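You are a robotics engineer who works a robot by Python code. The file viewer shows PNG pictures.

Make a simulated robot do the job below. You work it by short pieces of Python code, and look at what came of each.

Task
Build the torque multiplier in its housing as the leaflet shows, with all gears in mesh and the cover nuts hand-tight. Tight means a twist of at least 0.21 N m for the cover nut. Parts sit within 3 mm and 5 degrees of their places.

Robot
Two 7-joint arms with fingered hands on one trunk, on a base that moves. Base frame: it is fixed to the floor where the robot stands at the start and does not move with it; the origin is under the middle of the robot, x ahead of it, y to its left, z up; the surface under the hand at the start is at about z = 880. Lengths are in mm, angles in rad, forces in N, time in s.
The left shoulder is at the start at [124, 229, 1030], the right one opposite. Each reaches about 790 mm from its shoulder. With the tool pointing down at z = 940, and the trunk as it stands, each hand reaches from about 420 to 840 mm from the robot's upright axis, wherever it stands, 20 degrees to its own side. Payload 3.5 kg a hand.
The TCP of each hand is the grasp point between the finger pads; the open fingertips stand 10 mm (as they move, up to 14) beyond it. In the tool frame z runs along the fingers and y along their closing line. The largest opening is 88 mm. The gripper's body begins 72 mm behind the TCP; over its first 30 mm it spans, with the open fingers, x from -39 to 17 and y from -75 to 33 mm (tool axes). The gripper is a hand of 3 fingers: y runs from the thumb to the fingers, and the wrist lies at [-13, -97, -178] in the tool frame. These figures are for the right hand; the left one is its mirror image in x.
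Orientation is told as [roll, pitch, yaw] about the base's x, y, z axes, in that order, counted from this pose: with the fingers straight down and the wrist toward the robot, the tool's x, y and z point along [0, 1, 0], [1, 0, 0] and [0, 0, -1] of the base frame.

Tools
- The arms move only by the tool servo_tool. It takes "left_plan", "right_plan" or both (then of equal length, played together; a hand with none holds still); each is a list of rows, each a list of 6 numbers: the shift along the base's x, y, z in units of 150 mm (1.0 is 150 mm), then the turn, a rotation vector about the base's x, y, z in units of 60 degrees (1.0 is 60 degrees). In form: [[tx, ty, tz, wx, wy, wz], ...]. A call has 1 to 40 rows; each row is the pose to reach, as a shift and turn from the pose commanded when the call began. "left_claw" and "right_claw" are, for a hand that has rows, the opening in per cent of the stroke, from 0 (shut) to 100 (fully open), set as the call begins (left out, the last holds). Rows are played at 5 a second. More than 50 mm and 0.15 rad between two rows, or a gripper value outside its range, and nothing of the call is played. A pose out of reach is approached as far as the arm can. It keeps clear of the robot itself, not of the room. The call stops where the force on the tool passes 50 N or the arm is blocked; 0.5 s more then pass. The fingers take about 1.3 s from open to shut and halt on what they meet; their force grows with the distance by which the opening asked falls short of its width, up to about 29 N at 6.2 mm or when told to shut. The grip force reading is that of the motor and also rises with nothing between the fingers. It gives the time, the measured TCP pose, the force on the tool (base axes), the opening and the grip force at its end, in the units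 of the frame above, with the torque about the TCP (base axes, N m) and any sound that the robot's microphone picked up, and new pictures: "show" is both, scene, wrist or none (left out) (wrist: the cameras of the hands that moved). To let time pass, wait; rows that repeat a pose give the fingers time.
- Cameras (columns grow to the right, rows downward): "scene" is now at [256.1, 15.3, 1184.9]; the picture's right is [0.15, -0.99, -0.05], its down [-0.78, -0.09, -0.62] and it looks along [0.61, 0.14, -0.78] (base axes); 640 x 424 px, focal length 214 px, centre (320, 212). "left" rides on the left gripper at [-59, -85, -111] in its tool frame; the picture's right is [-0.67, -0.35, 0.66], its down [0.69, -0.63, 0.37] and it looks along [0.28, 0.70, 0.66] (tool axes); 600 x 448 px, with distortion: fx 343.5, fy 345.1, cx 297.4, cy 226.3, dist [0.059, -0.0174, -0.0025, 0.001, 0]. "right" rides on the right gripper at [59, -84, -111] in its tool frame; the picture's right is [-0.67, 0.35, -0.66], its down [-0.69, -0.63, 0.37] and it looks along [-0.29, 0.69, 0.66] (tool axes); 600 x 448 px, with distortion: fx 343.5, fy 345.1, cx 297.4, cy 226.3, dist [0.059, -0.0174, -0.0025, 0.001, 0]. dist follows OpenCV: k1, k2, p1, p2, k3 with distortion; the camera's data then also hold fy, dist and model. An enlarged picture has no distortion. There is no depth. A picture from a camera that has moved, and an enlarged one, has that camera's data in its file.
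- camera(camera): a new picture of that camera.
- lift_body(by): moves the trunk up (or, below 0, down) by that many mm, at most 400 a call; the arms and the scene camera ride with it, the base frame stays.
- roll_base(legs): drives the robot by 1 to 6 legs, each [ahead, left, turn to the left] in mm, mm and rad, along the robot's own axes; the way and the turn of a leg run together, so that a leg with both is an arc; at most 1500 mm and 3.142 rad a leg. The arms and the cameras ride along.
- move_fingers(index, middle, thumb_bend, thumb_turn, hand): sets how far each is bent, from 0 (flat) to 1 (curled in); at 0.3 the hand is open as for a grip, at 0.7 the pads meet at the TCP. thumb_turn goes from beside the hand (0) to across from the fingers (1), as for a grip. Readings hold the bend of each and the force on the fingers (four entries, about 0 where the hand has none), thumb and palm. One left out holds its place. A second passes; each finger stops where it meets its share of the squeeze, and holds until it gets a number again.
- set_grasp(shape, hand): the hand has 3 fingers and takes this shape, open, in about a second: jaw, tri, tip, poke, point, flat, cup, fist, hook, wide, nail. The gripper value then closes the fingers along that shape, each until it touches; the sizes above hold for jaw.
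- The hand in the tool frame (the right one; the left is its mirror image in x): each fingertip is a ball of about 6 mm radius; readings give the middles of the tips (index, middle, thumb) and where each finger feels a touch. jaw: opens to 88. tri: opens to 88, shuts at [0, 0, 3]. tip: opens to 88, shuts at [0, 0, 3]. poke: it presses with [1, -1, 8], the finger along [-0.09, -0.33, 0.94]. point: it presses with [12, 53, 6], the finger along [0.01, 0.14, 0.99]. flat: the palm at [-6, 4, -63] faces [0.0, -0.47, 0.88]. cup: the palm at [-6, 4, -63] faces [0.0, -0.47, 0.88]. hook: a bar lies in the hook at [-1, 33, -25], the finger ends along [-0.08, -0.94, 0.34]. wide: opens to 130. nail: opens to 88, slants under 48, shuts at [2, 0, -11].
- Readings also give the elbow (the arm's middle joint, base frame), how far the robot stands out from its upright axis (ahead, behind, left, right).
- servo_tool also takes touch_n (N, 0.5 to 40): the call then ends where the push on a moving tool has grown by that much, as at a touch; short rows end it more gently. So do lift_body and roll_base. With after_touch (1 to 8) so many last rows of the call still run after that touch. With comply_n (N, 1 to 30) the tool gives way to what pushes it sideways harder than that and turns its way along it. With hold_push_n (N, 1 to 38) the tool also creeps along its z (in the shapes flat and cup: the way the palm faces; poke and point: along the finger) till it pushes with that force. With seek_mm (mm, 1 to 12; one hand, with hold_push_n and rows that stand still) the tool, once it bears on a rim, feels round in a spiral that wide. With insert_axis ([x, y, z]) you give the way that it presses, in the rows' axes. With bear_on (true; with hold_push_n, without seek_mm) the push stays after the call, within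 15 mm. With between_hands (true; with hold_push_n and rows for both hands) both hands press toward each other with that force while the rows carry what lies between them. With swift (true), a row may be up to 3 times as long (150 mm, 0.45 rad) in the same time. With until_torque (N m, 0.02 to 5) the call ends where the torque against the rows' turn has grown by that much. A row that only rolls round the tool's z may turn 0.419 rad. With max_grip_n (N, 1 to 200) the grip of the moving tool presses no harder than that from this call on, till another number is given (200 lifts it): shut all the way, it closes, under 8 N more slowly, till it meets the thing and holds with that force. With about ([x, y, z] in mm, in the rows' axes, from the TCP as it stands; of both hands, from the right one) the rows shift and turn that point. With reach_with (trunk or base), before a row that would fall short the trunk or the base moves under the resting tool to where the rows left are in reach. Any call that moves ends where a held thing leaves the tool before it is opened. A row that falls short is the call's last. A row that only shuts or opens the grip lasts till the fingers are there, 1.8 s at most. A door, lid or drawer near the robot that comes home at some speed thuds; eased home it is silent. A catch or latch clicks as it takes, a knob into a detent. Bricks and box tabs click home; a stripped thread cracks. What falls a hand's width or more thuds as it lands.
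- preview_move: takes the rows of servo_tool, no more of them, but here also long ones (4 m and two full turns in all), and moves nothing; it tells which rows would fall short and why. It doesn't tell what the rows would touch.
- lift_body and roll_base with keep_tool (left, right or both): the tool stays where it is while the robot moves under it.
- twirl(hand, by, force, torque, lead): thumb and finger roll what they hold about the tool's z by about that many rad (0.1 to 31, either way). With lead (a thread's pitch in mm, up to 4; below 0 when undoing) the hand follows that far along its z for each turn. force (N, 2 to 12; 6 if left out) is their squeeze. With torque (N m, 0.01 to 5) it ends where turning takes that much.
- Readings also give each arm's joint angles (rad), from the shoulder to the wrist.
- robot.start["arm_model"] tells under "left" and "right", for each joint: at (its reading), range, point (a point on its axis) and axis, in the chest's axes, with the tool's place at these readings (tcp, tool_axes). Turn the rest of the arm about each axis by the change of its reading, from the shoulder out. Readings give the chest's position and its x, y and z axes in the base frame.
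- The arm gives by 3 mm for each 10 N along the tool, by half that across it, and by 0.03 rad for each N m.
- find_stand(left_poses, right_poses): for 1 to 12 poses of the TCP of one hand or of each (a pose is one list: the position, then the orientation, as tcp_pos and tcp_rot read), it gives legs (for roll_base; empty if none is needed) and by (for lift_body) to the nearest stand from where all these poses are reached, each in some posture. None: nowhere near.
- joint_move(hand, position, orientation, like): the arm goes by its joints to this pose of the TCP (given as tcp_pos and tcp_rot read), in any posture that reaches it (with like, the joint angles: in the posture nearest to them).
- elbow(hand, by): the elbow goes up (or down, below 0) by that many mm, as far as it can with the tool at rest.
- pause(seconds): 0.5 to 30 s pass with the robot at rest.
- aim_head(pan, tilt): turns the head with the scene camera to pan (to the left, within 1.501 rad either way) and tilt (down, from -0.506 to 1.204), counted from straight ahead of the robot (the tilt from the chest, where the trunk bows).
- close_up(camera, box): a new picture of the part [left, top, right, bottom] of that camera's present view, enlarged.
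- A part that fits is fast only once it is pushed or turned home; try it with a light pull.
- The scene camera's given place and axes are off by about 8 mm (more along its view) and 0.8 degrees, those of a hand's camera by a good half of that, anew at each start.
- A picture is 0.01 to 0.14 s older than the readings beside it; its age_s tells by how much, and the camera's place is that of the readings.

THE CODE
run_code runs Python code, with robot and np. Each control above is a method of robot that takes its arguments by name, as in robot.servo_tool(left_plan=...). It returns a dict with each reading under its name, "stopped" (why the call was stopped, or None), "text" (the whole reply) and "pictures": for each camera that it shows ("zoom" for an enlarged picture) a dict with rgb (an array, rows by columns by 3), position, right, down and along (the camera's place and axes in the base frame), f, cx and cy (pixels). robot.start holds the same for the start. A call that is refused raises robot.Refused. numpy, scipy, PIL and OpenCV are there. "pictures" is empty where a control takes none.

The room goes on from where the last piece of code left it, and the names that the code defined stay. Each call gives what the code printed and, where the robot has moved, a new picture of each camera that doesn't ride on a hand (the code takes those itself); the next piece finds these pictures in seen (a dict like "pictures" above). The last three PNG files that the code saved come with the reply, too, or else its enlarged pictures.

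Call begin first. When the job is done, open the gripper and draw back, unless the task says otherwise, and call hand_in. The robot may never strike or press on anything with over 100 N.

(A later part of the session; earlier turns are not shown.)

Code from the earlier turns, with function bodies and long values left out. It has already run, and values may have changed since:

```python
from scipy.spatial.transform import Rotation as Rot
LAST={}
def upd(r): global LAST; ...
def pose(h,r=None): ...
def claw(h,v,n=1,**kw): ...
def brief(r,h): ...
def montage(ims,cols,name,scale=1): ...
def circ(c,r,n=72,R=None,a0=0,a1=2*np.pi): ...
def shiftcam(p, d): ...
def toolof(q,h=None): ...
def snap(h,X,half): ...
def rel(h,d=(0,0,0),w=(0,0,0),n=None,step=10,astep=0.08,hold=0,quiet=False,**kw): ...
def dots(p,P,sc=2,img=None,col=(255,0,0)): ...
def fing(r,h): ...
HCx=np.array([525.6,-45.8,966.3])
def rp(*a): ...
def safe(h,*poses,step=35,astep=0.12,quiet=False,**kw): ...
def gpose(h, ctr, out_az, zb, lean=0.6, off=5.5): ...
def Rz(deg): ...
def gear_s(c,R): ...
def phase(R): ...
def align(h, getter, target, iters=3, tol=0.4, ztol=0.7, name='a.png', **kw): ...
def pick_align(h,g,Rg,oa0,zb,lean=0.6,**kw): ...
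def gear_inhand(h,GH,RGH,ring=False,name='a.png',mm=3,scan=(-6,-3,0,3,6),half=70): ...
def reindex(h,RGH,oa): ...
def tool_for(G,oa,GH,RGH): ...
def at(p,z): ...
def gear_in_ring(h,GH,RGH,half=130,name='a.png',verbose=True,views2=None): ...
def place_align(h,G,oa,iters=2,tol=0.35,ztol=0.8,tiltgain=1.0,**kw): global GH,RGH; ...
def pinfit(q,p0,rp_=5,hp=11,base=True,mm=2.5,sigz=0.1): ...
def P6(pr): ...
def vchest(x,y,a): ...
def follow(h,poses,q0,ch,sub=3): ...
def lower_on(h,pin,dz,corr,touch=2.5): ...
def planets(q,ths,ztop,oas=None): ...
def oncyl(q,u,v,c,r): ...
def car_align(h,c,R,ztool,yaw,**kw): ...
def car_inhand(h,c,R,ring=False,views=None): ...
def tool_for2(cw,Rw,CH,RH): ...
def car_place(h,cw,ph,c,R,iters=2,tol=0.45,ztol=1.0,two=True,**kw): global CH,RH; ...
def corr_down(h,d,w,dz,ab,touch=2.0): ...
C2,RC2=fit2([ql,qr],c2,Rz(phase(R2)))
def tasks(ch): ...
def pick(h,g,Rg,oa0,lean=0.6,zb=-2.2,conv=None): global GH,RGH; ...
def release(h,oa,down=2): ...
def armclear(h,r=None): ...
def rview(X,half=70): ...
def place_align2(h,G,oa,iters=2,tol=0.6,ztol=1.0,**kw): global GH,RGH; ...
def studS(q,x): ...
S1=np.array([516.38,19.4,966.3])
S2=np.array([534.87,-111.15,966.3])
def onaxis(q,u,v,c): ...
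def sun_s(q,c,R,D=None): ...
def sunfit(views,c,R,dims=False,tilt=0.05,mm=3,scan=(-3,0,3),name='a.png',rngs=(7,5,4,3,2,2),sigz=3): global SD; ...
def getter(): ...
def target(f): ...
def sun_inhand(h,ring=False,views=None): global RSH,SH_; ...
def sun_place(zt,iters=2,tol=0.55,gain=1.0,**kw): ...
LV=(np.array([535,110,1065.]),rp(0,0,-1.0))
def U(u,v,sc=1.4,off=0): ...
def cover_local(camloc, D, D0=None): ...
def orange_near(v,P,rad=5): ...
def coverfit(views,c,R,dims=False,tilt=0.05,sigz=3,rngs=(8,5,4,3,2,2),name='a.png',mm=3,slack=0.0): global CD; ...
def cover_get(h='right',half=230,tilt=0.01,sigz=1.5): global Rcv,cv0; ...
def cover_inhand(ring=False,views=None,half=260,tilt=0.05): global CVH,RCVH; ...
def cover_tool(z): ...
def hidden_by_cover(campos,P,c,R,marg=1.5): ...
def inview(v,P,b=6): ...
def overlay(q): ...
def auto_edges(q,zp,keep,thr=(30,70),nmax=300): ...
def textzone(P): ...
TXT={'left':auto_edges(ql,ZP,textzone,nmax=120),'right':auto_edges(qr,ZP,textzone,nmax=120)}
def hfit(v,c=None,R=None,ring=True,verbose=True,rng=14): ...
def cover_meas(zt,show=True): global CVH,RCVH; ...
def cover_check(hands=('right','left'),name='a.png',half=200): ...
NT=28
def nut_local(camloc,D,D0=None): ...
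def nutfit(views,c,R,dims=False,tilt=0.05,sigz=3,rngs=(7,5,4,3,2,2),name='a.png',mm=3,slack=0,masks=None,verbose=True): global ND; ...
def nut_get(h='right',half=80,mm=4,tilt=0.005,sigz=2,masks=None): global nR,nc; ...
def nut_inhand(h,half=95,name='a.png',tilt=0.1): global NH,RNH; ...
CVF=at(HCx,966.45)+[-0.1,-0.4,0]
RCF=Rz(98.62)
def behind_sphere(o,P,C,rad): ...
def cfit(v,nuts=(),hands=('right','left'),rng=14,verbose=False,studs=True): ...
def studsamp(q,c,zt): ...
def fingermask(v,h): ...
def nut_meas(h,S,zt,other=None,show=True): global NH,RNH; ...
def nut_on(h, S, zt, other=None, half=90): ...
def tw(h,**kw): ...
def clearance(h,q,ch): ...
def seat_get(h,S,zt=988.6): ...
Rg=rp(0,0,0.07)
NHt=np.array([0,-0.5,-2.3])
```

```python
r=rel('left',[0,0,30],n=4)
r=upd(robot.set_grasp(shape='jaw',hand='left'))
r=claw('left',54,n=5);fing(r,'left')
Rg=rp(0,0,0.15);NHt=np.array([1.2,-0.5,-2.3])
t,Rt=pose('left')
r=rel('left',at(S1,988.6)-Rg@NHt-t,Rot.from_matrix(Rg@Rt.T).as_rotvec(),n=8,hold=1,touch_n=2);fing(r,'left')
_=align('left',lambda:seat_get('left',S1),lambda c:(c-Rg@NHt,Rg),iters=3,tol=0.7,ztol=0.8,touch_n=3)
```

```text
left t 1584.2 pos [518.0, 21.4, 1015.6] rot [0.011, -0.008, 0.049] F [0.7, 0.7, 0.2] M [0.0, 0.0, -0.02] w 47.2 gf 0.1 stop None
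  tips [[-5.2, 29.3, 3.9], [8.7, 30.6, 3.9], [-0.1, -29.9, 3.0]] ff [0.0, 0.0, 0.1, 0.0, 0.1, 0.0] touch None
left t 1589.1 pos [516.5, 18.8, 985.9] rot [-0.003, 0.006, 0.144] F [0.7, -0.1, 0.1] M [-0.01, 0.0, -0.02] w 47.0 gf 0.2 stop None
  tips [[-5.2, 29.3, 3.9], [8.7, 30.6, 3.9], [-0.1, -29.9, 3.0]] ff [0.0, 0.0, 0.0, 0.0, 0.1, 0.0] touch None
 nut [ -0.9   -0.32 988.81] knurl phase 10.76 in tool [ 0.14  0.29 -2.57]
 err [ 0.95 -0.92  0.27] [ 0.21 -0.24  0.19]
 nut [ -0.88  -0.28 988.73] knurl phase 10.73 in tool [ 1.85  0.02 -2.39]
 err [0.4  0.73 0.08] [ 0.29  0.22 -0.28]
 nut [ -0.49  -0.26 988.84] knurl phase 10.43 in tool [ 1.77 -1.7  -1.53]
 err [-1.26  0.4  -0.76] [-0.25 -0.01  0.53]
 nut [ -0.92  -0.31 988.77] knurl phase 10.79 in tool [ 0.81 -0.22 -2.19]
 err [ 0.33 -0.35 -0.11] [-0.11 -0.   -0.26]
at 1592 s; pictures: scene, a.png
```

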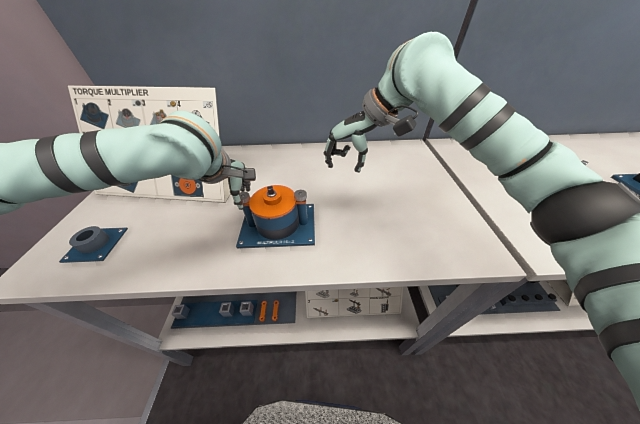

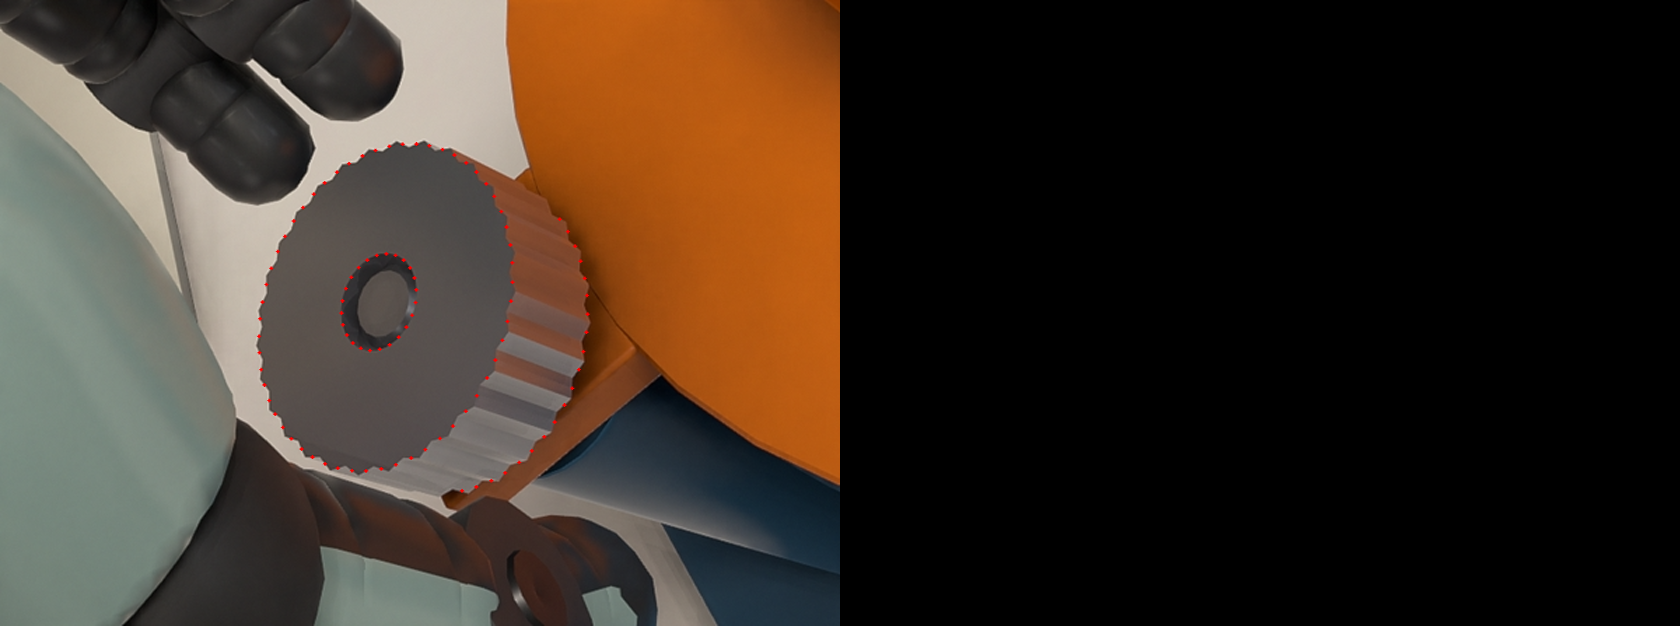

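```python
def torque_test(h,S,goal=0.30,step=0.04,nmax=14,grip=24):
    r=upd(robot.pause(seconds=1.5));M0=np.array(r[h+'_moment']);F0=np.array(r[h+'_force']);print('free',M0,F0)
    r=claw(h,38,n=2,max_grip_n=grip);r=claw(h,0,n=8,max_grip_n=grip);brief(r,h);fing(r,h)
    log=[]
    for k in range(nmax+1):
        if k: r=rel(h,[0,0,0],[0,0,-step],n=2,hold=0,quiet=True)
        r=upd(robot.pause(seconds=1.0));M=np.array(r[h+'_moment'])-M0;F=np.array(r[h+'_force'])-F0
        print(k,'yaw %.3f'%r[h+'_tcp_rot'][2],'Mz %.2f'%M[2],'F',F.round(1),'ff',r[h+'_finger forces'],'w',r[h+'_gripper_width'],[l for l in r['text'].split('\n') if 'sound' in l],end='')
        c,t,Rt=seat_get(h,S);log.append(M[2])
        if abs(M[2])>=goal or np.linalg.norm(F)>15 or r[h+'_gripper_width']<18: break
    return log
lg=torque_test('left',S1)
```

```text
free [0.03 0.   0.01] [-0.1 -0.3 -0.6]
left t 1596.4 pos [518.2, 18.4, 986.3] rot [0.001, -0.001, 0.149] F [2.0, -1.2, 1.0] M [-0.03, 0.0, -0.07] w 19.3 gf 23.7 stop None
  tips [[-3.4, 16.0, 2.8], [9.7, 14.9, 2.7], [-0.3, -18.8, 2.0]] ff [18.8, 8.9, 0.0, 0.0, 23.1, 0.0] touch [[-1.7, 14.0, 3.2], [8.6, 11.6, 3.1], [0.3, -15.0, 2.1]]
0 yaw 0.149 Mz -0.09 F [ 2.6 -1.2  1.1] ff [18.9, 9.5, 0.0, 0.0, 23.5, 0.1] w 19.0 [] nut [ -0.58  -0.28 988.86] knurl phase 10.79 in tool [ 1.46 -0.68 -2.72]
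1 yaw 0.117 Mz 0.10 F [ 2.4 -1.1 -0.6] ff [18.6, 9.4, 0.0, 0.0, 23.0, 0.0] w 18.8 [] nut [ -0.5   -0.26 988.89] knurl phase 10.58 in tool [ 1.4  -0.61 -2.62]
2 yaw 0.078 Mz 0.07 F [ 2.3 -0.6  0.7] ff [18.3, 10.2, 0.0, 0.0, 23.4, 0.0] w 19.0 [] nut [ -0.49  -0.28 988.88] knurl phase 10.33 in tool [ 1.3  -0.58 -2.66]
3 yaw 0.044 Mz 0.13 F [ 0.3 -1.3  1.2] ff [16.9, 9.6, 0.1, 0.0, 24.0, 0.0] w 19.2 [] nut [ -0.76  -0.29 988.86] knurl phase 10.36 in tool [ 1.14 -0.73 -2.73]
4 yaw 0.004 Mz 0.25 F [-0.1 -1.3  0.2] ff [12.0, 11.2, 0.0, 0.0, 22.7, 0.0] w 18.1 [] nut [ -0.53  -0.27 988.97] knurl phase 8.10 in tool [ 1.38  0.02 -2.66]
5 yaw -0.040 Mz 0.17 F [-0.6 -4.   1.2] ff [17.9, 13.9, 0.0, 0.0, 23.9, 0.1] w 19.0 [] nut [ -0.54  -0.22 988.94] knurl phase 7.87 in tool [ 1.9  -0.3  -2.62]
6 yaw -0.077 Mz 0.24 F [-1.5 -4.6  1. ] ff [17.5, 13.5, 0.0, 0.0, 24.9, 0.1] w 19.0 [] nut [ -0.56  -0.24 988.9 ] knurl phase 7.90 in tool [ 1.75 -0.37 -2.61]
7 yaw -0.116 Mz 0.21 F [-0.5 -5.  -0.3] ff [14.1, 10.9, 0.0, 0.0, 25.3, 0.0] w 19.0 [] nut [ -0.59  -0.21 988.93] knurl phase 7.90 in tool [ 2.47 -0.56 -2.53]
8 yaw -0.152 Mz 0.26 F [-0.4 -5.1  0.4] ff [13.6, 10.8, 0.0, 0.0, 25.5, 0.0] w 19.1 [] nut [ -0.8   -0.28 988.88] knurl phase 8.10 in tool [ 2.5  -0.62 -2.65]
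9 yaw -0.192 Mz 0.34 F [-0.6 -5.2  0.2] ff [12.4, 10.8, 0.0, 0.0, 25.9, 0.0] w 18.8 [] nut [ -0.66  -0.25 988.99] knurl phase 7.13 in tool [ 2.35 -0.61 -2.6 ]
at 1612 s; pictures: scene, a.png
```

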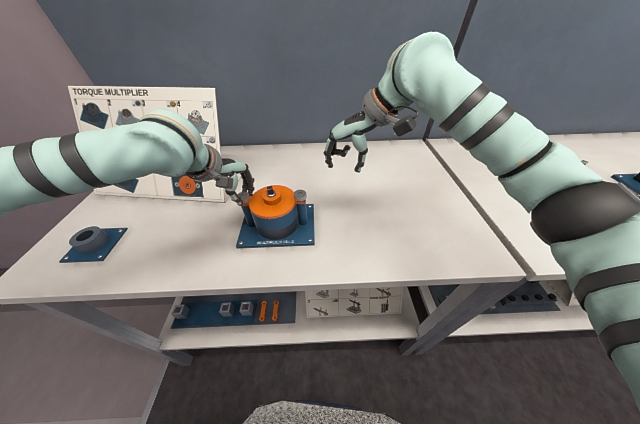

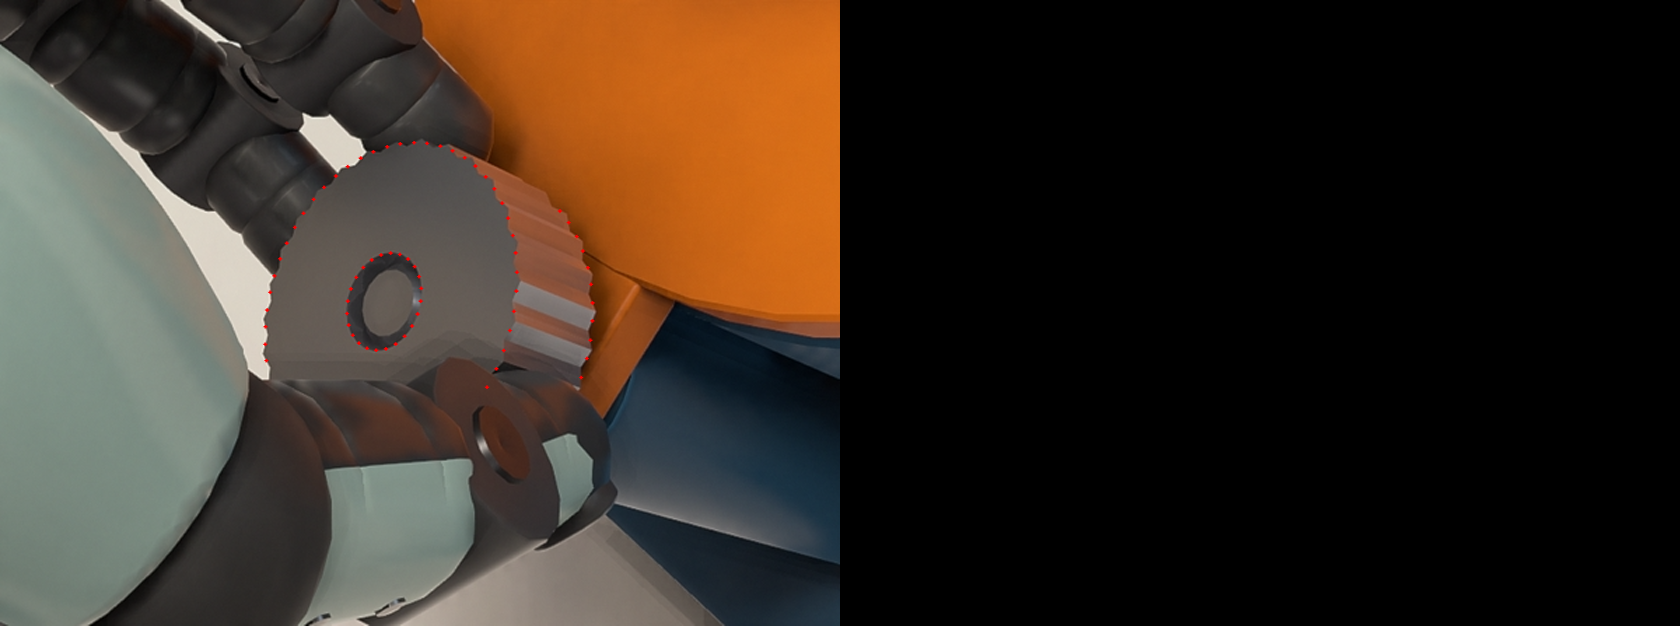

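```python
r=claw('left',54,n=6);brief(r,'left');fing(r,'left')
_=seat_get('left',S1)
r=rel('left',[0,0,12],n=4,touch_n=3)
if not r['stopped']:
    r=rel('left',[0,0,50],n=6)
    r=safe('left',LV,step=25)
    armclear('left')
```

```text
left t 1615.0 pos [516.7, 16.7, 985.9] rot [0.005, 0.003, -0.192] F [0.0, -0.4, 0.5] M [0.0, -0.02, 0.03] w 47.0 gf 0.1 stop None
  tips [[-4.4, 29.9, 2.4], [10.0, 30.0, 3.3], [0.1, -30.7, 2.5]] ff [0.0, 0.1, 0.0, 0.1, 0.0, 0.0] touch None
 nut [ -0.62  -0.22 988.97] knurl phase 7.83 in tool [ 1.59 -0.62 -3.44]
left t 1616.3 pos [517.1, 18.4, 998.5] rot [0.003, 0.003, -0.201] F [-0.1, -0.3, 0.1] M [0.0, -0.01, -0.02] w 47.2 gf 0.0 stop None
left t 1617.8 pos [516.1, 19.2, 1048.6] rot [0.002, 0.004, -0.201] F [-0.7, -0.4, 0.6] M [0.0, 0.0, 0.0] w 47.2 gf 0.1 stop None
left t 1619.6 pos [535.4, 110.2, 1064.7] rot [-0.006, -0.008, -1.007] F [0.0, 0.1, -0.4] M [-0.05, -0.04, 0.04] w 47.2 gf 0.2 stop None
  q [1.388, 1.449, -0.817, 1.51, 2.499, -1.571, -0.117]
 elbow [ 231.  285. 1157.] wrist [ 491.  200. 1244.] [('stud1', 263), ('stud2', 355), ('hub', 296), ('leaflet', 187)]
at 1620 s; pictures: scene, a.png
```

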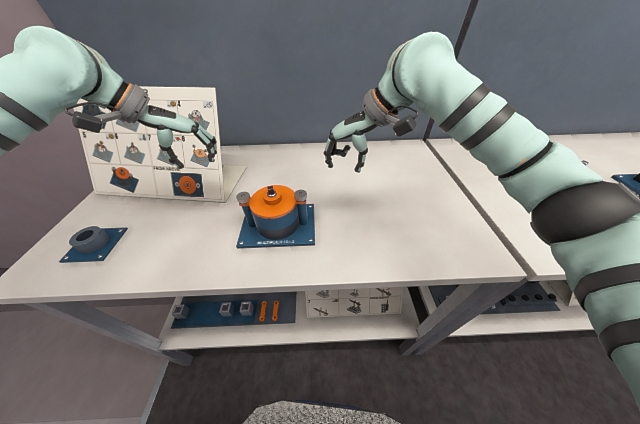

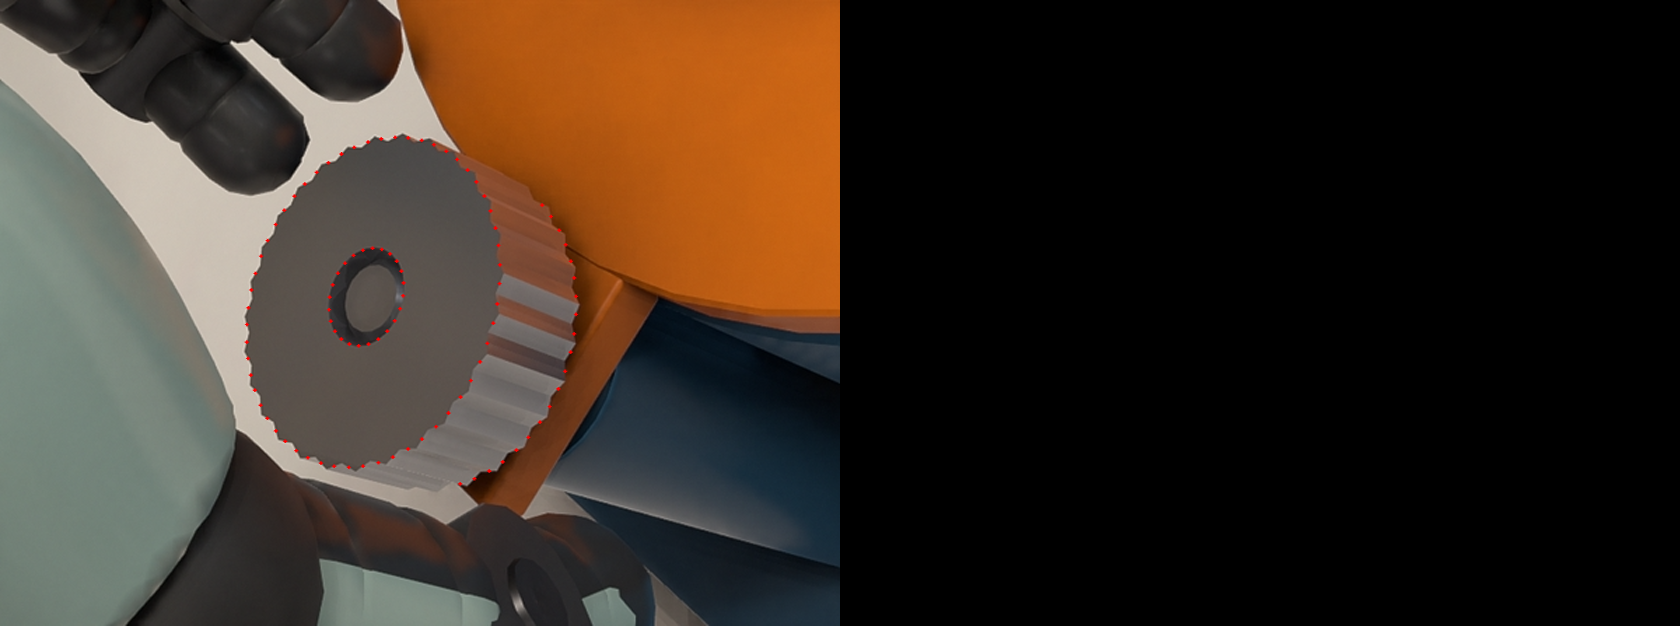

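```python
Rg=rp(0,0,0.9);NHt=np.array([0.2,-0.5,-2.0])
r=safe('right',(at(S2,1032),Rg),step=20);fing(r,'right')
c,t,Rt=seat_get('right',S2)
r=rel('right',at(S2,988.7)-Rg@NHt-t,Rot.from_matrix(Rg@Rt.T).as_rotvec(),n=10,hold=1,touch_n=2);fing(r,'right')
assert not r['stopped']
_=align('right',lambda:seat_get('right',S2),lambda c:(c-Rg@NHt,Rg),iters=3,tol=0.7,ztol=0.8,touch_n=3)
r=tw('right',by=3,torque=0.30,force=12)
_=seat_get('right',S2)
```

```text
right t 1621.0 pos [536.8, -113.2, 1031.7] rot [-0.003, 0.001, 0.904] F [-0.3, 0.0, 0.2] M [0.02, 0.03, 0.02] w 45.2 gf 0.1 stop None
  q [1.709, 0.478, -0.963, 1.438, 1.716, -1.518, 0.841]
  tips [[-0.9, 29.1, 3.9], [-7.1, -1.9, -39.3], [-0.5, -29.9, 1.4]] ff [0.0, 0.1, 0.1, 0.0, 0.0, 0.1] touch None
 nut [ -0.71  -0.01 989.1 ] knurl phase 7.37 in tool [ 1.28  0.13 41.52]
right t 1623.5 pos [534.7, -110.1, 986.3] rot [0.0, 0.0, 0.897] F [0.6, 0.1, 0.0] M [-0.06, 0.01, 0.02] w 45.2 gf 0.0 stop None
  tips [[-0.9, 29.1, 3.9], [-7.1, -1.9, -39.3], [-0.5, -29.9, 1.4]] ff [0.0, 0.0, 0.1, 0.0, 0.0, 0.0] touch None
 nut [ -0.73  -0.23 989.39] knurl phase 7.47 in tool [-0.01 -0.86 -1.9 ]
 err [-0.06 -0.4  -0.1 ] [ 0.32 -0.03 -0.01]
right t 1643.2 pos [535.2, -111.7, 985.8] rot [0.0, 0.001, 0.887] F [-0.3, 0.0, -0.3] M [0.03, 0.0, -0.03] w 45.6 gf 0.1 stop the twist at the wrist rose to the torque asked for
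  tips [[-0.1, 28.2, 3.2], [-6.1, -2.9, -40.6], [-0.5, -29.9, 1.4]] ff [0.0, 0.0, 0.0, 0.1, 0.1, 0.1] touch None
['fingers rolled: 0.942', 'strokes: 2', 'stopped: the twist at the wrist rose to the torque asked for'] the twist at the wrist rose to the torque asked for
 nut [ -0.76  -0.29 989.51] knurl phase 7.07 in tool [ 0.6  -0.66 -2.71]
at 1643 s; pictures: scene, a.png
```

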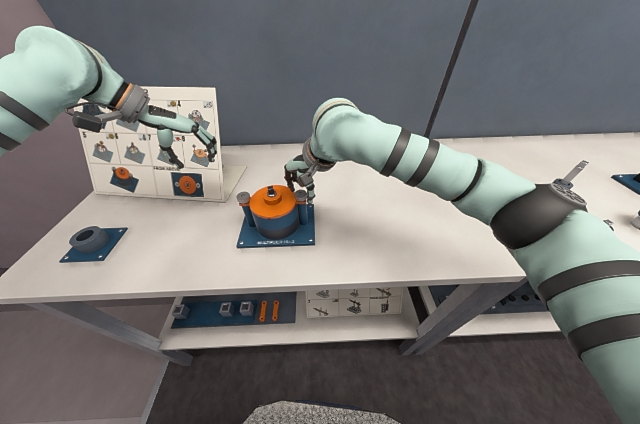

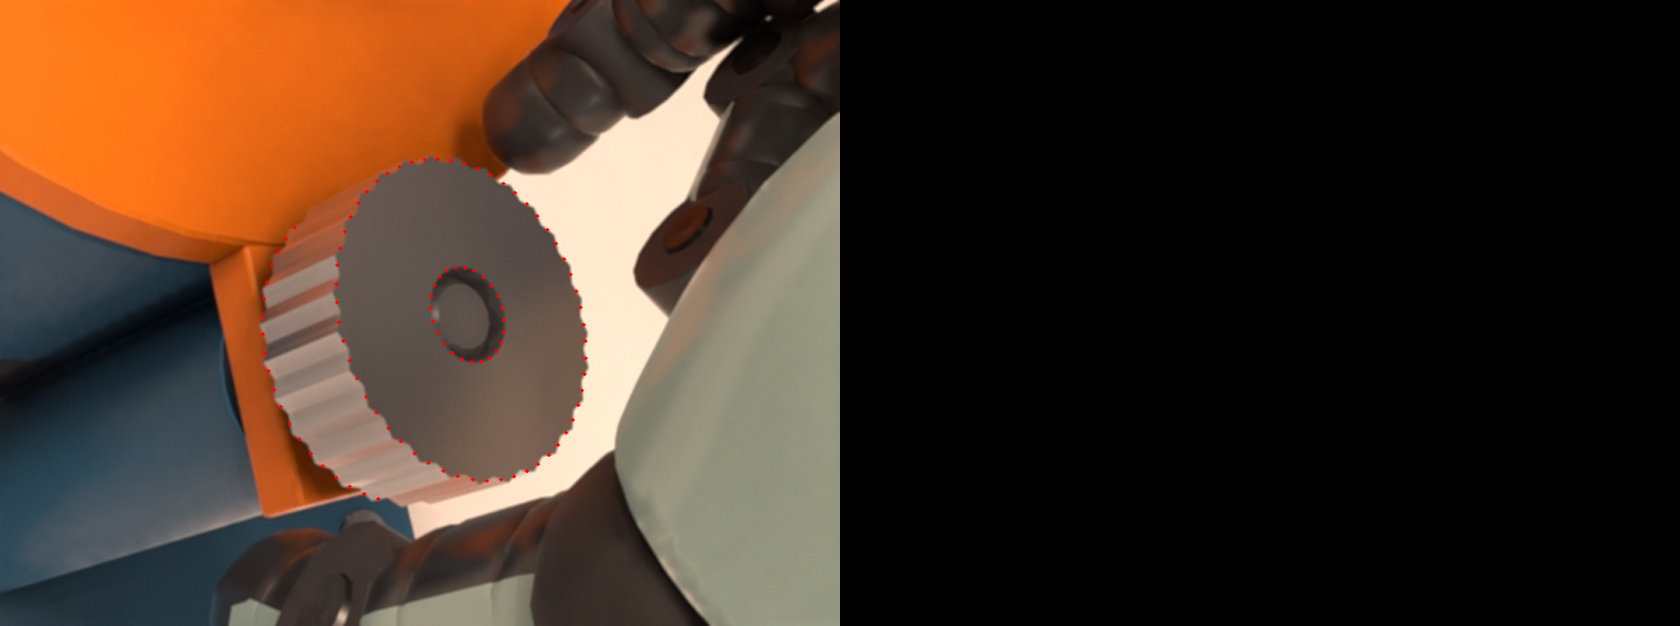

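```python
r=rel('right',[0,0,32],n=4)
r=upd(robot.set_grasp(shape='jaw',hand='right'))
r=claw('right',54,n=5);fing(r,'right')
Rg=rp(0,0,0.8);NHt=np.array([-1.2,-0.7,-2.3])
t,Rt=pose('right')
r=rel('right',at(S2,988.6)-Rg@NHt-t,Rot.from_matrix(Rg@Rt.T).as_rotvec(),n=8,hold=1,touch_n=2);fing(r,'right')
assert not r['stopped']
_=align('right',lambda:seat_get('right',S2),lambda c:(c-Rg@NHt,Rg),iters=4,tol=0.7,ztol=0.8,touch_n=3)
lg=torque_test('right',S2,goal=0.32)
```

```text
right t 1644.6 pos [536.1, -112.1, 1018.7] rot [-0.001, 0.002, 0.886] F [-0.3, 0.4, 0.6] M [0.01, -0.01, 0.01] w 45.6 gf 0.1 stop None
  tips [[4.8, 29.9, 3.4], [-9.5, 29.8, 3.1], [0.2, -28.8, 3.2]] ff [0.1, 0.0, 0.0, 0.0, 0.1, 0.0] touch None
right t 1649.1 pos [533.8, -107.6, 987.1] rot [-0.002, -0.003, 0.802] F [0.4, 0.0, -0.8] M [-0.01, 0.03, -0.02] w 46.7 gf 0.2 stop None
  tips [[4.8, 29.9, 3.4], [-9.5, 29.8, 3.1], [-0.3, -30.2, 2.2]] ff [0.1, 0.1, 0.0, 0.1, 0.0, 0.0] touch None
 nut [ -0.64  -0.15 989.24] knurl phase 7.03 in tool [-2.18 -1.68 -2.38]
 err [ 0.03 -1.38  0.09] [ 0.09  0.04 -0.27]
 nut [ -0.82  -0.15 989.39] knurl phase 7.05 in tool [-0.76 -0.08 -2.69]
 err [0.11 0.73 0.38] [-0.38 -0.01  0.26]
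 nut [ -0.76  -0.17 989.44] knurl phase 7.00 in tool [-1.37 -0.4  -2.2 ]
 err [ 0.33  0.1  -0.09] [ 0.26 -0.05  0.28]
free [0.04 0.03 0.03] [ 0.4 -0.3  0.4]
right t 1655.5 pos [534.0, -108.9, 985.9] rot [0.0, 0.001, 0.795] F [-3.3, 2.0, 0.7] M [0.0, 0.0, 0.04] w 20.3 gf 24.4 stop None
  tips [[2.9, 16.8, 2.2], [-8.9, 16.9, 3.2], [0.1, -17.6, 1.7]] ff [16.4, 8.5, 0.1, 0.0, 23.4, 0.1] touch [[3.2, 14.1, 2.5], [-8.0, 14.8, 3.1], [-0.2, -15.4, 1.6]]
0 yaw 0.798 Mz 0.04 F [-2.2  2.8  1. ] ff [16.7, 9.0, 0.0, 0.0, 23.2, 0.0] w 20.3 [] nut [ -0.78  -0.13 989.37] knurl phase 7.09 in tool [-2.37 -0.54 -2.6 ]
1 yaw 0.757 Mz 0.02 F [-4.   1.7 -0.3] ff [15.9, 8.6, 0.0, 0.1, 24.5, 0.0] w 19.6 [] nut [ -0.8   -0.11 989.3 ] knurl phase 7.06 in tool [-2.24 -0.62 -2.54]
2 yaw 0.719 Mz 0.00 F [-3.7  3.2 -0.5] ff [16.3, 8.7, 0.0, 0.0, 24.3, 0.1] w 19.6 [] nut [ -0.75  -0.07 989.26] knurl phase 7.17 in tool [-2.16 -0.48 -2.57]
3 yaw 0.682 Mz 0.05 F [-3.   4.3 -0.7] ff [16.2, 9.2, 0.0, 0.0, 23.9, 0.1] w 19.6 [] nut [ -0.73  -0.09 989.21] knurl phase 7.10 in tool [-2.51 -0.32 -2.58]
4 yaw 0.642 Mz 0.17 F [-4.4  2.5 -1.8] ff [15.3, 7.7, 0.0, 0.1, 23.0, 0.0] w 19.3 [] nut [ -0.85  -0.08 989.3 ] knurl phase 6.87 in tool [-2.38 -0.48 -2.55]
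5 yaw 0.606 Mz 0.23 F [-0.9  2.6 -0.1] ff [16.5, 8.2, 0.1, 0.0, 21.9, 0.0] w 18.8 [] nut [ -0.74  -0.07 989.26] knurl phase 6.73 in tool [-2.48 -0.41 -2.35]
6 yaw 0.567 Mz 0.24 F [-3.3  1.2 -1. ] ff [15.2, 7.0, 0.1, 0.1, 22.2, 0.0] w 18.7 [] nut [ -0.9   -0.03 989.16] knurl phase 6.43 in tool [-1.92 -0.58 -2.41]
7 yaw 0.521 Mz 0.07 F [ 8.8 12.4  1.2] ff [19.1, 9.3, 0.0, 0.0, 0.0, 0.1] w 6.8 [] nut [ -0.89  -0.02 989.36] knurl phase 6.86 in tool [-1.81 -4.69 -0.48]
at 1668 s; pictures: scene, a.png
```

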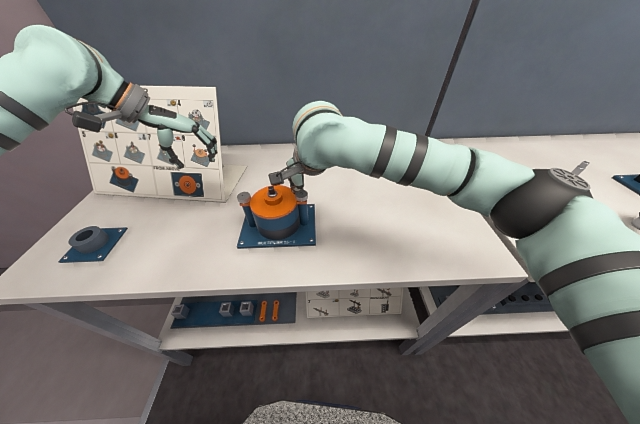

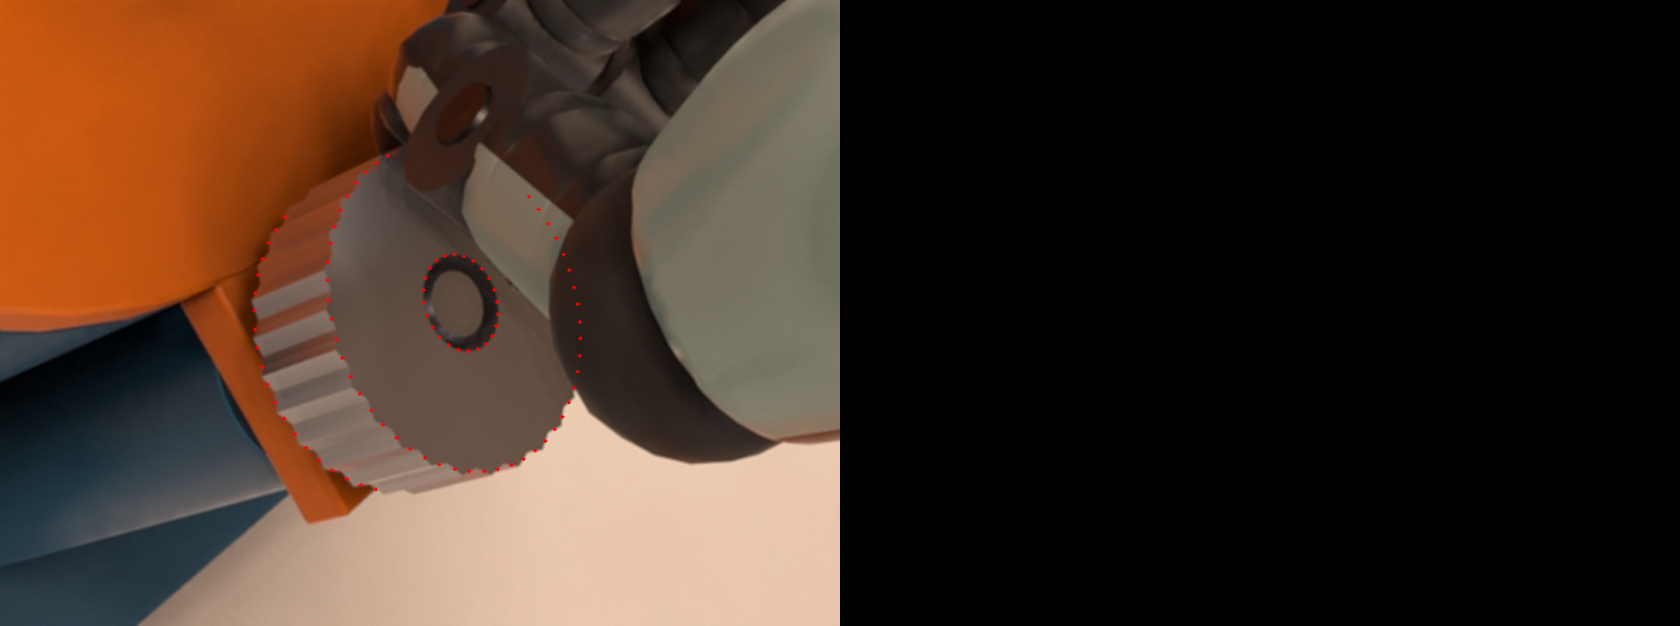

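```python
print(LAST['right_fingertips'],LAST['right_bend'],LAST['right_finger forces']);fing(LAST,'right')
b=LAST['right_bend']
r=upd(robot.move_fingers(index=0.48,middle=0.48,hand='right'));brief(r,'right');fing(r,'right');print(r['right_bend'])
zl=snap('left',at(S2,990),60);zr=snap('right',at(S2,988),130)
montage([zr,zl],2,'a.png',1.4)
```

```text
[[6.2, 11.9, 3.7], [-8.3, 13.4, 3.8], [9.0, 8.2, -6.5]] [0.64, 0.63, 0.76, 0.98] [19.1, 9.3, 0.0, 0.0, 0.0, 0.1]
  tips [[6.2, 11.9, 3.7], [-8.3, 13.4, 3.8], [9.0, 8.2, -6.5]] ff [19.1, 9.3, 0.0, 0.0, 0.0, 0.1] touch [[6.5, 10.4, 0.8], [-6.6, 9.9, 3.8], None]
right t 1669.4 pos [534.7, -110.9, 988.3] rot [0.0, 0.0, 0.52] F [0.9, 0.3, 0.7] M [-0.01, 0.03, 0.01] w 4.0 gf 0.1 stop None
  tips [[5.3, 30.1, 3.2], [-9.5, 29.8, 3.7], [4.1, 15.8, -10.0]] ff [0.0, 0.0, 0.0, 0.0, 0.0, 0.1] touch None
[0.48, 0.48, 0.84, 1.0]
at 1669 s; pictures: scene, a.png
```

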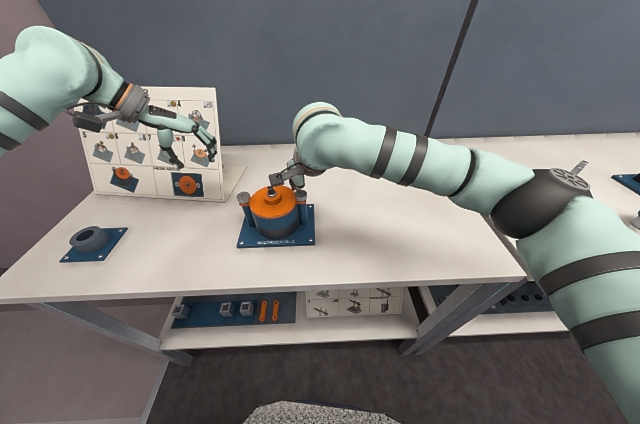

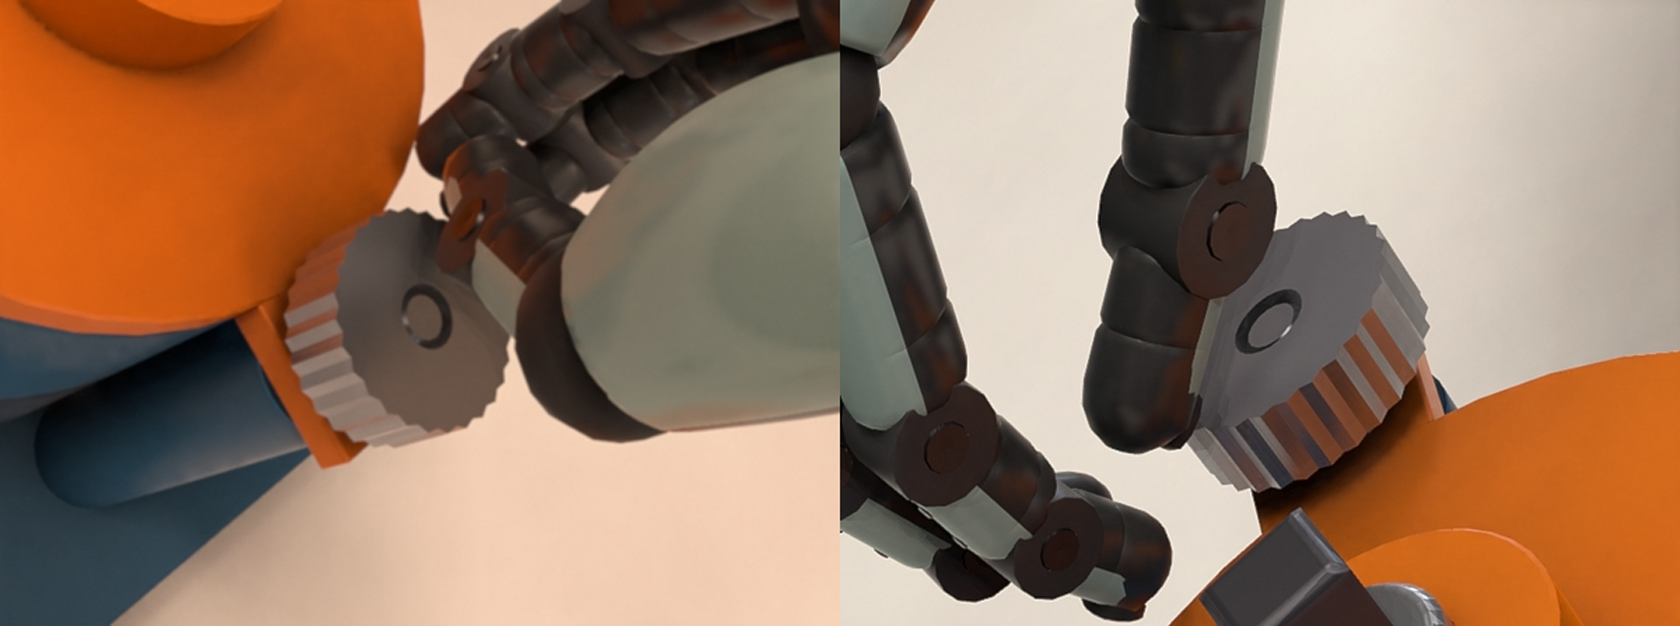

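```python
r=rel('right',[0,0,32],n=6,touch_n=3)
r=upd(robot.set_grasp(shape='jaw',hand='right'))
r=claw('right',54,n=5);fing(r,'right')
Rg=rp(0,0,0.8);NHt=np.array([1.2,-0.7,-3.6])
t,Rt=pose('right')
r=rel('right',at(S2,988.6)-Rg@NHt-t,Rot.from_matrix(Rg@Rt.T).as_rotvec(),n=8,hold=1,touch_n=2);fing(r,'right')
assert not r['stopped']
_=align('right',lambda:seat_get('right',S2),lambda c:(c-Rg@NHt,Rg),iters=4,tol=0.6,ztol=0.7,touch_n=3)
def torque_test(h,S,goal=0.30,step=0.04,nmax=14,grip=24):
    r=upd(robot.pause(seconds=2));M0=np.array(r[h+'_moment']);F0=np.array(r[h+'_force']);print('free',M0,F0)
    r=claw(h,38,n=2,max_grip_n=grip);r=claw(h,0,n=8,max_grip_n=grip);brief(r,h);fing(r,h)
    log=[]
    for k in range(nmax+1):
        if k: r=rel(h,[0,0,0],[0,0,-step],n=2,hold=0,quiet=True)
        r=upd(robot.pause(seconds=1.0));M=np.array(r[h+'_moment'])-M0;F=np.array(r[h+'_force'])-F0
        th=np.array(r[h+'_fingertips'][2])
        print(k,'yaw %.3f'%r[h+'_tcp_rot'][2],'Mz %.2f'%M[2],'F',F.round(1),'ff',r[h+'_finger forces'],'thumb',th,[l for l in r['text'].split('\n') if 'sound' in l],end='')
        c,t,Rt=seat_get(h,S);log.append(M[2])
        if abs(M[2])>=goal or np.linalg.norm(F)>12 or th[1]>-15 or th[0]>4.5: break
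    return log
lg=torque_test('right',S2,goal=0.31,grip=24)
```

```text
right t 1671.1 pos [534.0, -109.4, 1019.0] rot [0.0, 0.0, 0.52] F [-0.1, -0.2, 0.1] M [-0.01, -0.02, -0.02] w 4.5 gf 0.0 stop None
  tips [[5.4, 29.0, 3.4], [-8.5, 29.7, 3.0], [0.4, -29.6, 1.3]] ff [0.0, 0.1, 0.0, 0.1, 0.0, 0.0] touch None
right t 1676.2 pos [536.7, -111.9, 985.7] rot [0.0, 0.003, 0.797] F [0.0, -0.8, -0.1] M [-0.03, -0.01, 0.01] w 47.2 gf 0.0 stop None
  tips [[5.4, 29.0, 3.4], [-8.5, 29.7, 3.0], [0.4, -29.6, 1.3]] ff [0.1, 0.0, 0.0, 0.0, 0.0, 0.0] touch None
 nut [ -0.71  -0.17 989.34] knurl phase 7.05 in tool [ 2.29 -1.   -3.38]
 err [-0.97  0.56 -0.22] [ 0.3  -0.28 -0.14]
 nut [ -0.7   -0.14 989.31] knurl phase 7.09 in tool [ 1.16 -0.67 -3.48]
 err [ 0.04 -0.02 -0.13] [-0.26  0.13 -0.16]
free [-0.02 -0.02  0.01] [-0.2 -0.7  0.3]
right t 1682.1 pos [536.0, -111.3, 985.7] rot [0.001, -0.007, 0.798] F [2.3, -1.9, -0.4] M [0.0, 0.0, -0.04] w 19.4 gf 23.9 stop None
  tips [[6.5, 17.1, 4.5], [-9.2, 15.1, 2.8], [0.0, -17.9, 1.9]] ff [15.9, 5.3, 0.0, 0.0, 22.0, 0.0] touch [[5.7, 14.5, 4.0], [-6.8, 11.7, 2.7], [-0.6, -15.5, 2.2]]
0 yaw 0.793 Mz -0.10 F [ 2.6 -1.2 -0.5] ff [15.9, 5.7, 0.0, 0.0, 22.2, 0.1] thumb [  0.  -17.9   1.9] [] nut [ -0.74  -0.16 989.3 ] knurl phase 7.17 in tool [ 1.83 -0.21 -3.49]
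1 yaw 0.765 Mz 0.17 F [1.8 4.  0.4] ff [18.6, 8.2, 0.1, 0.0, 21.5, 0.0] thumb [ -0.9 -18.6   2.3] [] nut [ -0.78  -0.09 989.35] knurl phase 6.90 in tool [ 0.77 -0.35 -3.42]
2 yaw 0.720 Mz 0.10 F [-1.8  1.6  1.3] ff [18.6, 9.3, 0.0, 0.0, 24.1, 0.0] thumb [ -0.9 -18.6   2.3] [] nut [ -0.82  -0.14 989.38] knurl phase 6.76 in tool [ 0.4  -0.62 -3.59]
3 yaw 0.680 Mz 0.18 F [-0.4  4.1  2.2] ff [19.6, 9.5, 0.0, 0.1, 23.0, 0.1] thumb [ -2.1 -17.8   2.1] [] nut [ -0.83  -0.11 989.3 ] knurl phase 6.75 in tool [-0.02 -0.39 -3.56]
4 yaw 0.643 Mz 0.20 F [-1.1  5.1  0.4] ff [20.7, 8.2, 0.0, 0.0, 23.6, 0.0] thumb [ -2.1 -17.8   2.1] [] nut [ -0.85  -0.12 989.37] knurl phase 6.72 in tool [-0.6  -0.55 -3.8 ]
5 yaw 0.605 Mz 0.29 F [-1.9  5.9 -0.1] ff [20.8, 5.6, 0.0, 0.1, 23.1, 0.0] thumb [ -3.1 -18.5   1.7] [] nut [ -0.81  -0.06 989.34] knurl phase 6.47 in tool [-1.01 -0.65 -3.56]
6 yaw 0.570 Mz 0.31 F [-2.5  5.7  1.2] ff [21.1, 6.7, 0.0, 0.1, 23.5, 0.0] thumb [ -3.1 -18.5   1.7] [] nut [ -0.83  -0.03 989.31] knurl phase 6.38 in tool [-1.4  -0.63 -3.82]
at 1693 s; pictures: scene, a.png
```

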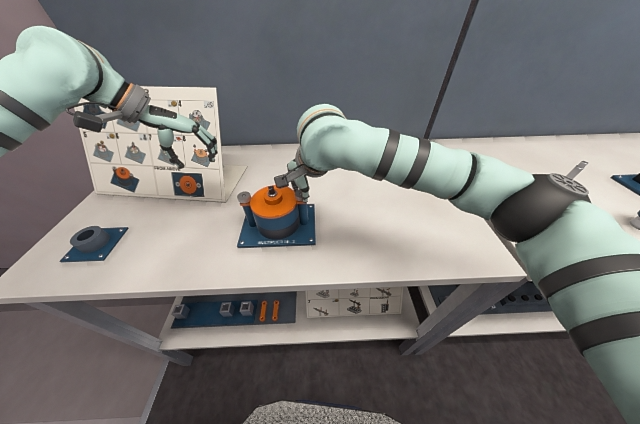

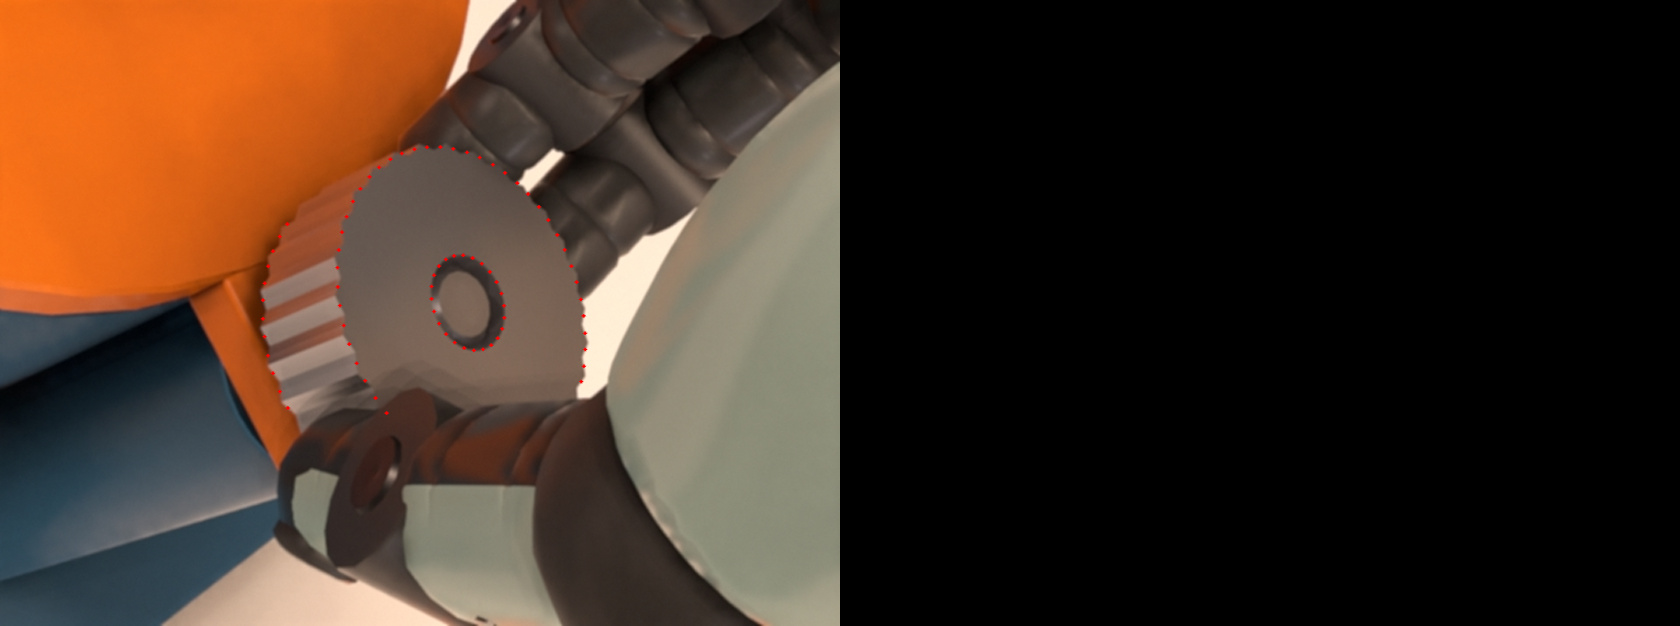

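```python
r=claw('right',54,n=6);brief(r,'right');fing(r,'right')
_=seat_get('right',S2)
r=rel('right',[0,0,12],n=4,touch_n=3)
assert not r['stopped']
r=rel('right',[0,0,55],n=6)
r=safe('right',(np.array([559,-203.5,1055.]),rp(0,0,1.35)),step=25)
nn=[at(S1,988.7),at(S2,988.7)]
vs=[snap(h,at(HCx,965),120) for h in ('right','left')]
qs=[]
for v in vs:
    Pt,Tt=TXT['left'];q,x,P=cfit(v,nn,studs=False,verbose=True);qs.append(q)
c,R=coverfit(qs,CVF,RCF,name=None,mm=0,rngs=(4,3,2,2));print('cover',c-at(HCx,0),phase(R),R[:2,2])
for S in (S1,S2):
    c,R=nutfit(qs,at(S,988.7),np.eye(3),tilt=0.1,sigz=3,mm=1.5,name=None,rngs=(3,2,2),masks=[(lambda v:lambda P:inview(v,P))(v) for v in qs]);print('nut',c-at(S,0),R[:2,2])
sq=[at(C2,1009)+Rz(8.4)@np.array([a*6.35,b*6.35,0]) for a,b in ((1,1),(-1,1),(-1,-1),(1,-1))]
montage([dots(q,np.vstack([sq,circ(at(S1,988.6),15,28),circ(at(S2,988.6),15,28)]),1.6) for q in qs],2,'a.png')
```

```text
right t 1696.0 pos [534.9, -110.3, 984.2] rot [0.004, -0.004, 0.57] F [-0.3, -0.6, -0.2] M [0.01, 0.01, 0.02] w 46.8 gf 0.0 stop None
  tips [[3.8, 30.1, 2.9], [-10.0, 28.4, 3.8], [0.3, -29.9, 2.6]] ff [0.1, 0.0, 0.0, 0.1, 0.0, 0.0] touch None
 nut [ -0.69  -0.04 989.22] knurl phase 6.78 in tool [-0.65 -0.78 -3.66]
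right t 1697.2 pos [535.0, -110.9, 995.9] rot [0.001, -0.008, 0.555] F [-0.1, 0.2, 0.0] M [0.0, 0.0, -0.04] w 46.8 gf 0.1 stop None
right t 1698.7 pos [535.7, -110.8, 1053.5] rot [0.001, -0.008, 0.555] F [0.1, -0.1, 0.2] M [0.02, -0.01, 0.01] w 46.8 gf 0.1 stop None
right t 1700.5 pos [557.9, -203.7, 1053.4] rot [-0.002, 0.002, 1.354] F [-0.6, -0.3, -0.4] M [0.02, -0.01, -0.01] w 46.8 gf 0.0 stop None
  q [1.609, 0.604, -0.752, 1.314, 2.112, -1.7, 0.175]
n 114 median px 0.27 inl 0.93
 shift [-2.06  1.78 -0.49] [ 0.11 -0.33 -0.07]
n 101 median px 0.40 inl 0.95
 shift [-2.39 -1.63 -0.58] [ 0.01 -0.27  0.21]
n 213 median px 0.36 inl 0.90
cover [  0.01  -0.45 966.43] 97.9867119539509 [-0.  0.]
n 193 median px 0.22 inl 0.93
nut [ -1.    -0.33 988.73] [-0.01  0.  ]
n 192 median px 0.23 inl 0.97
nut [ -0.73   0.08 988.72] [-0.01  0.  ]
at 1701 s; pictures: scene, a.png
```

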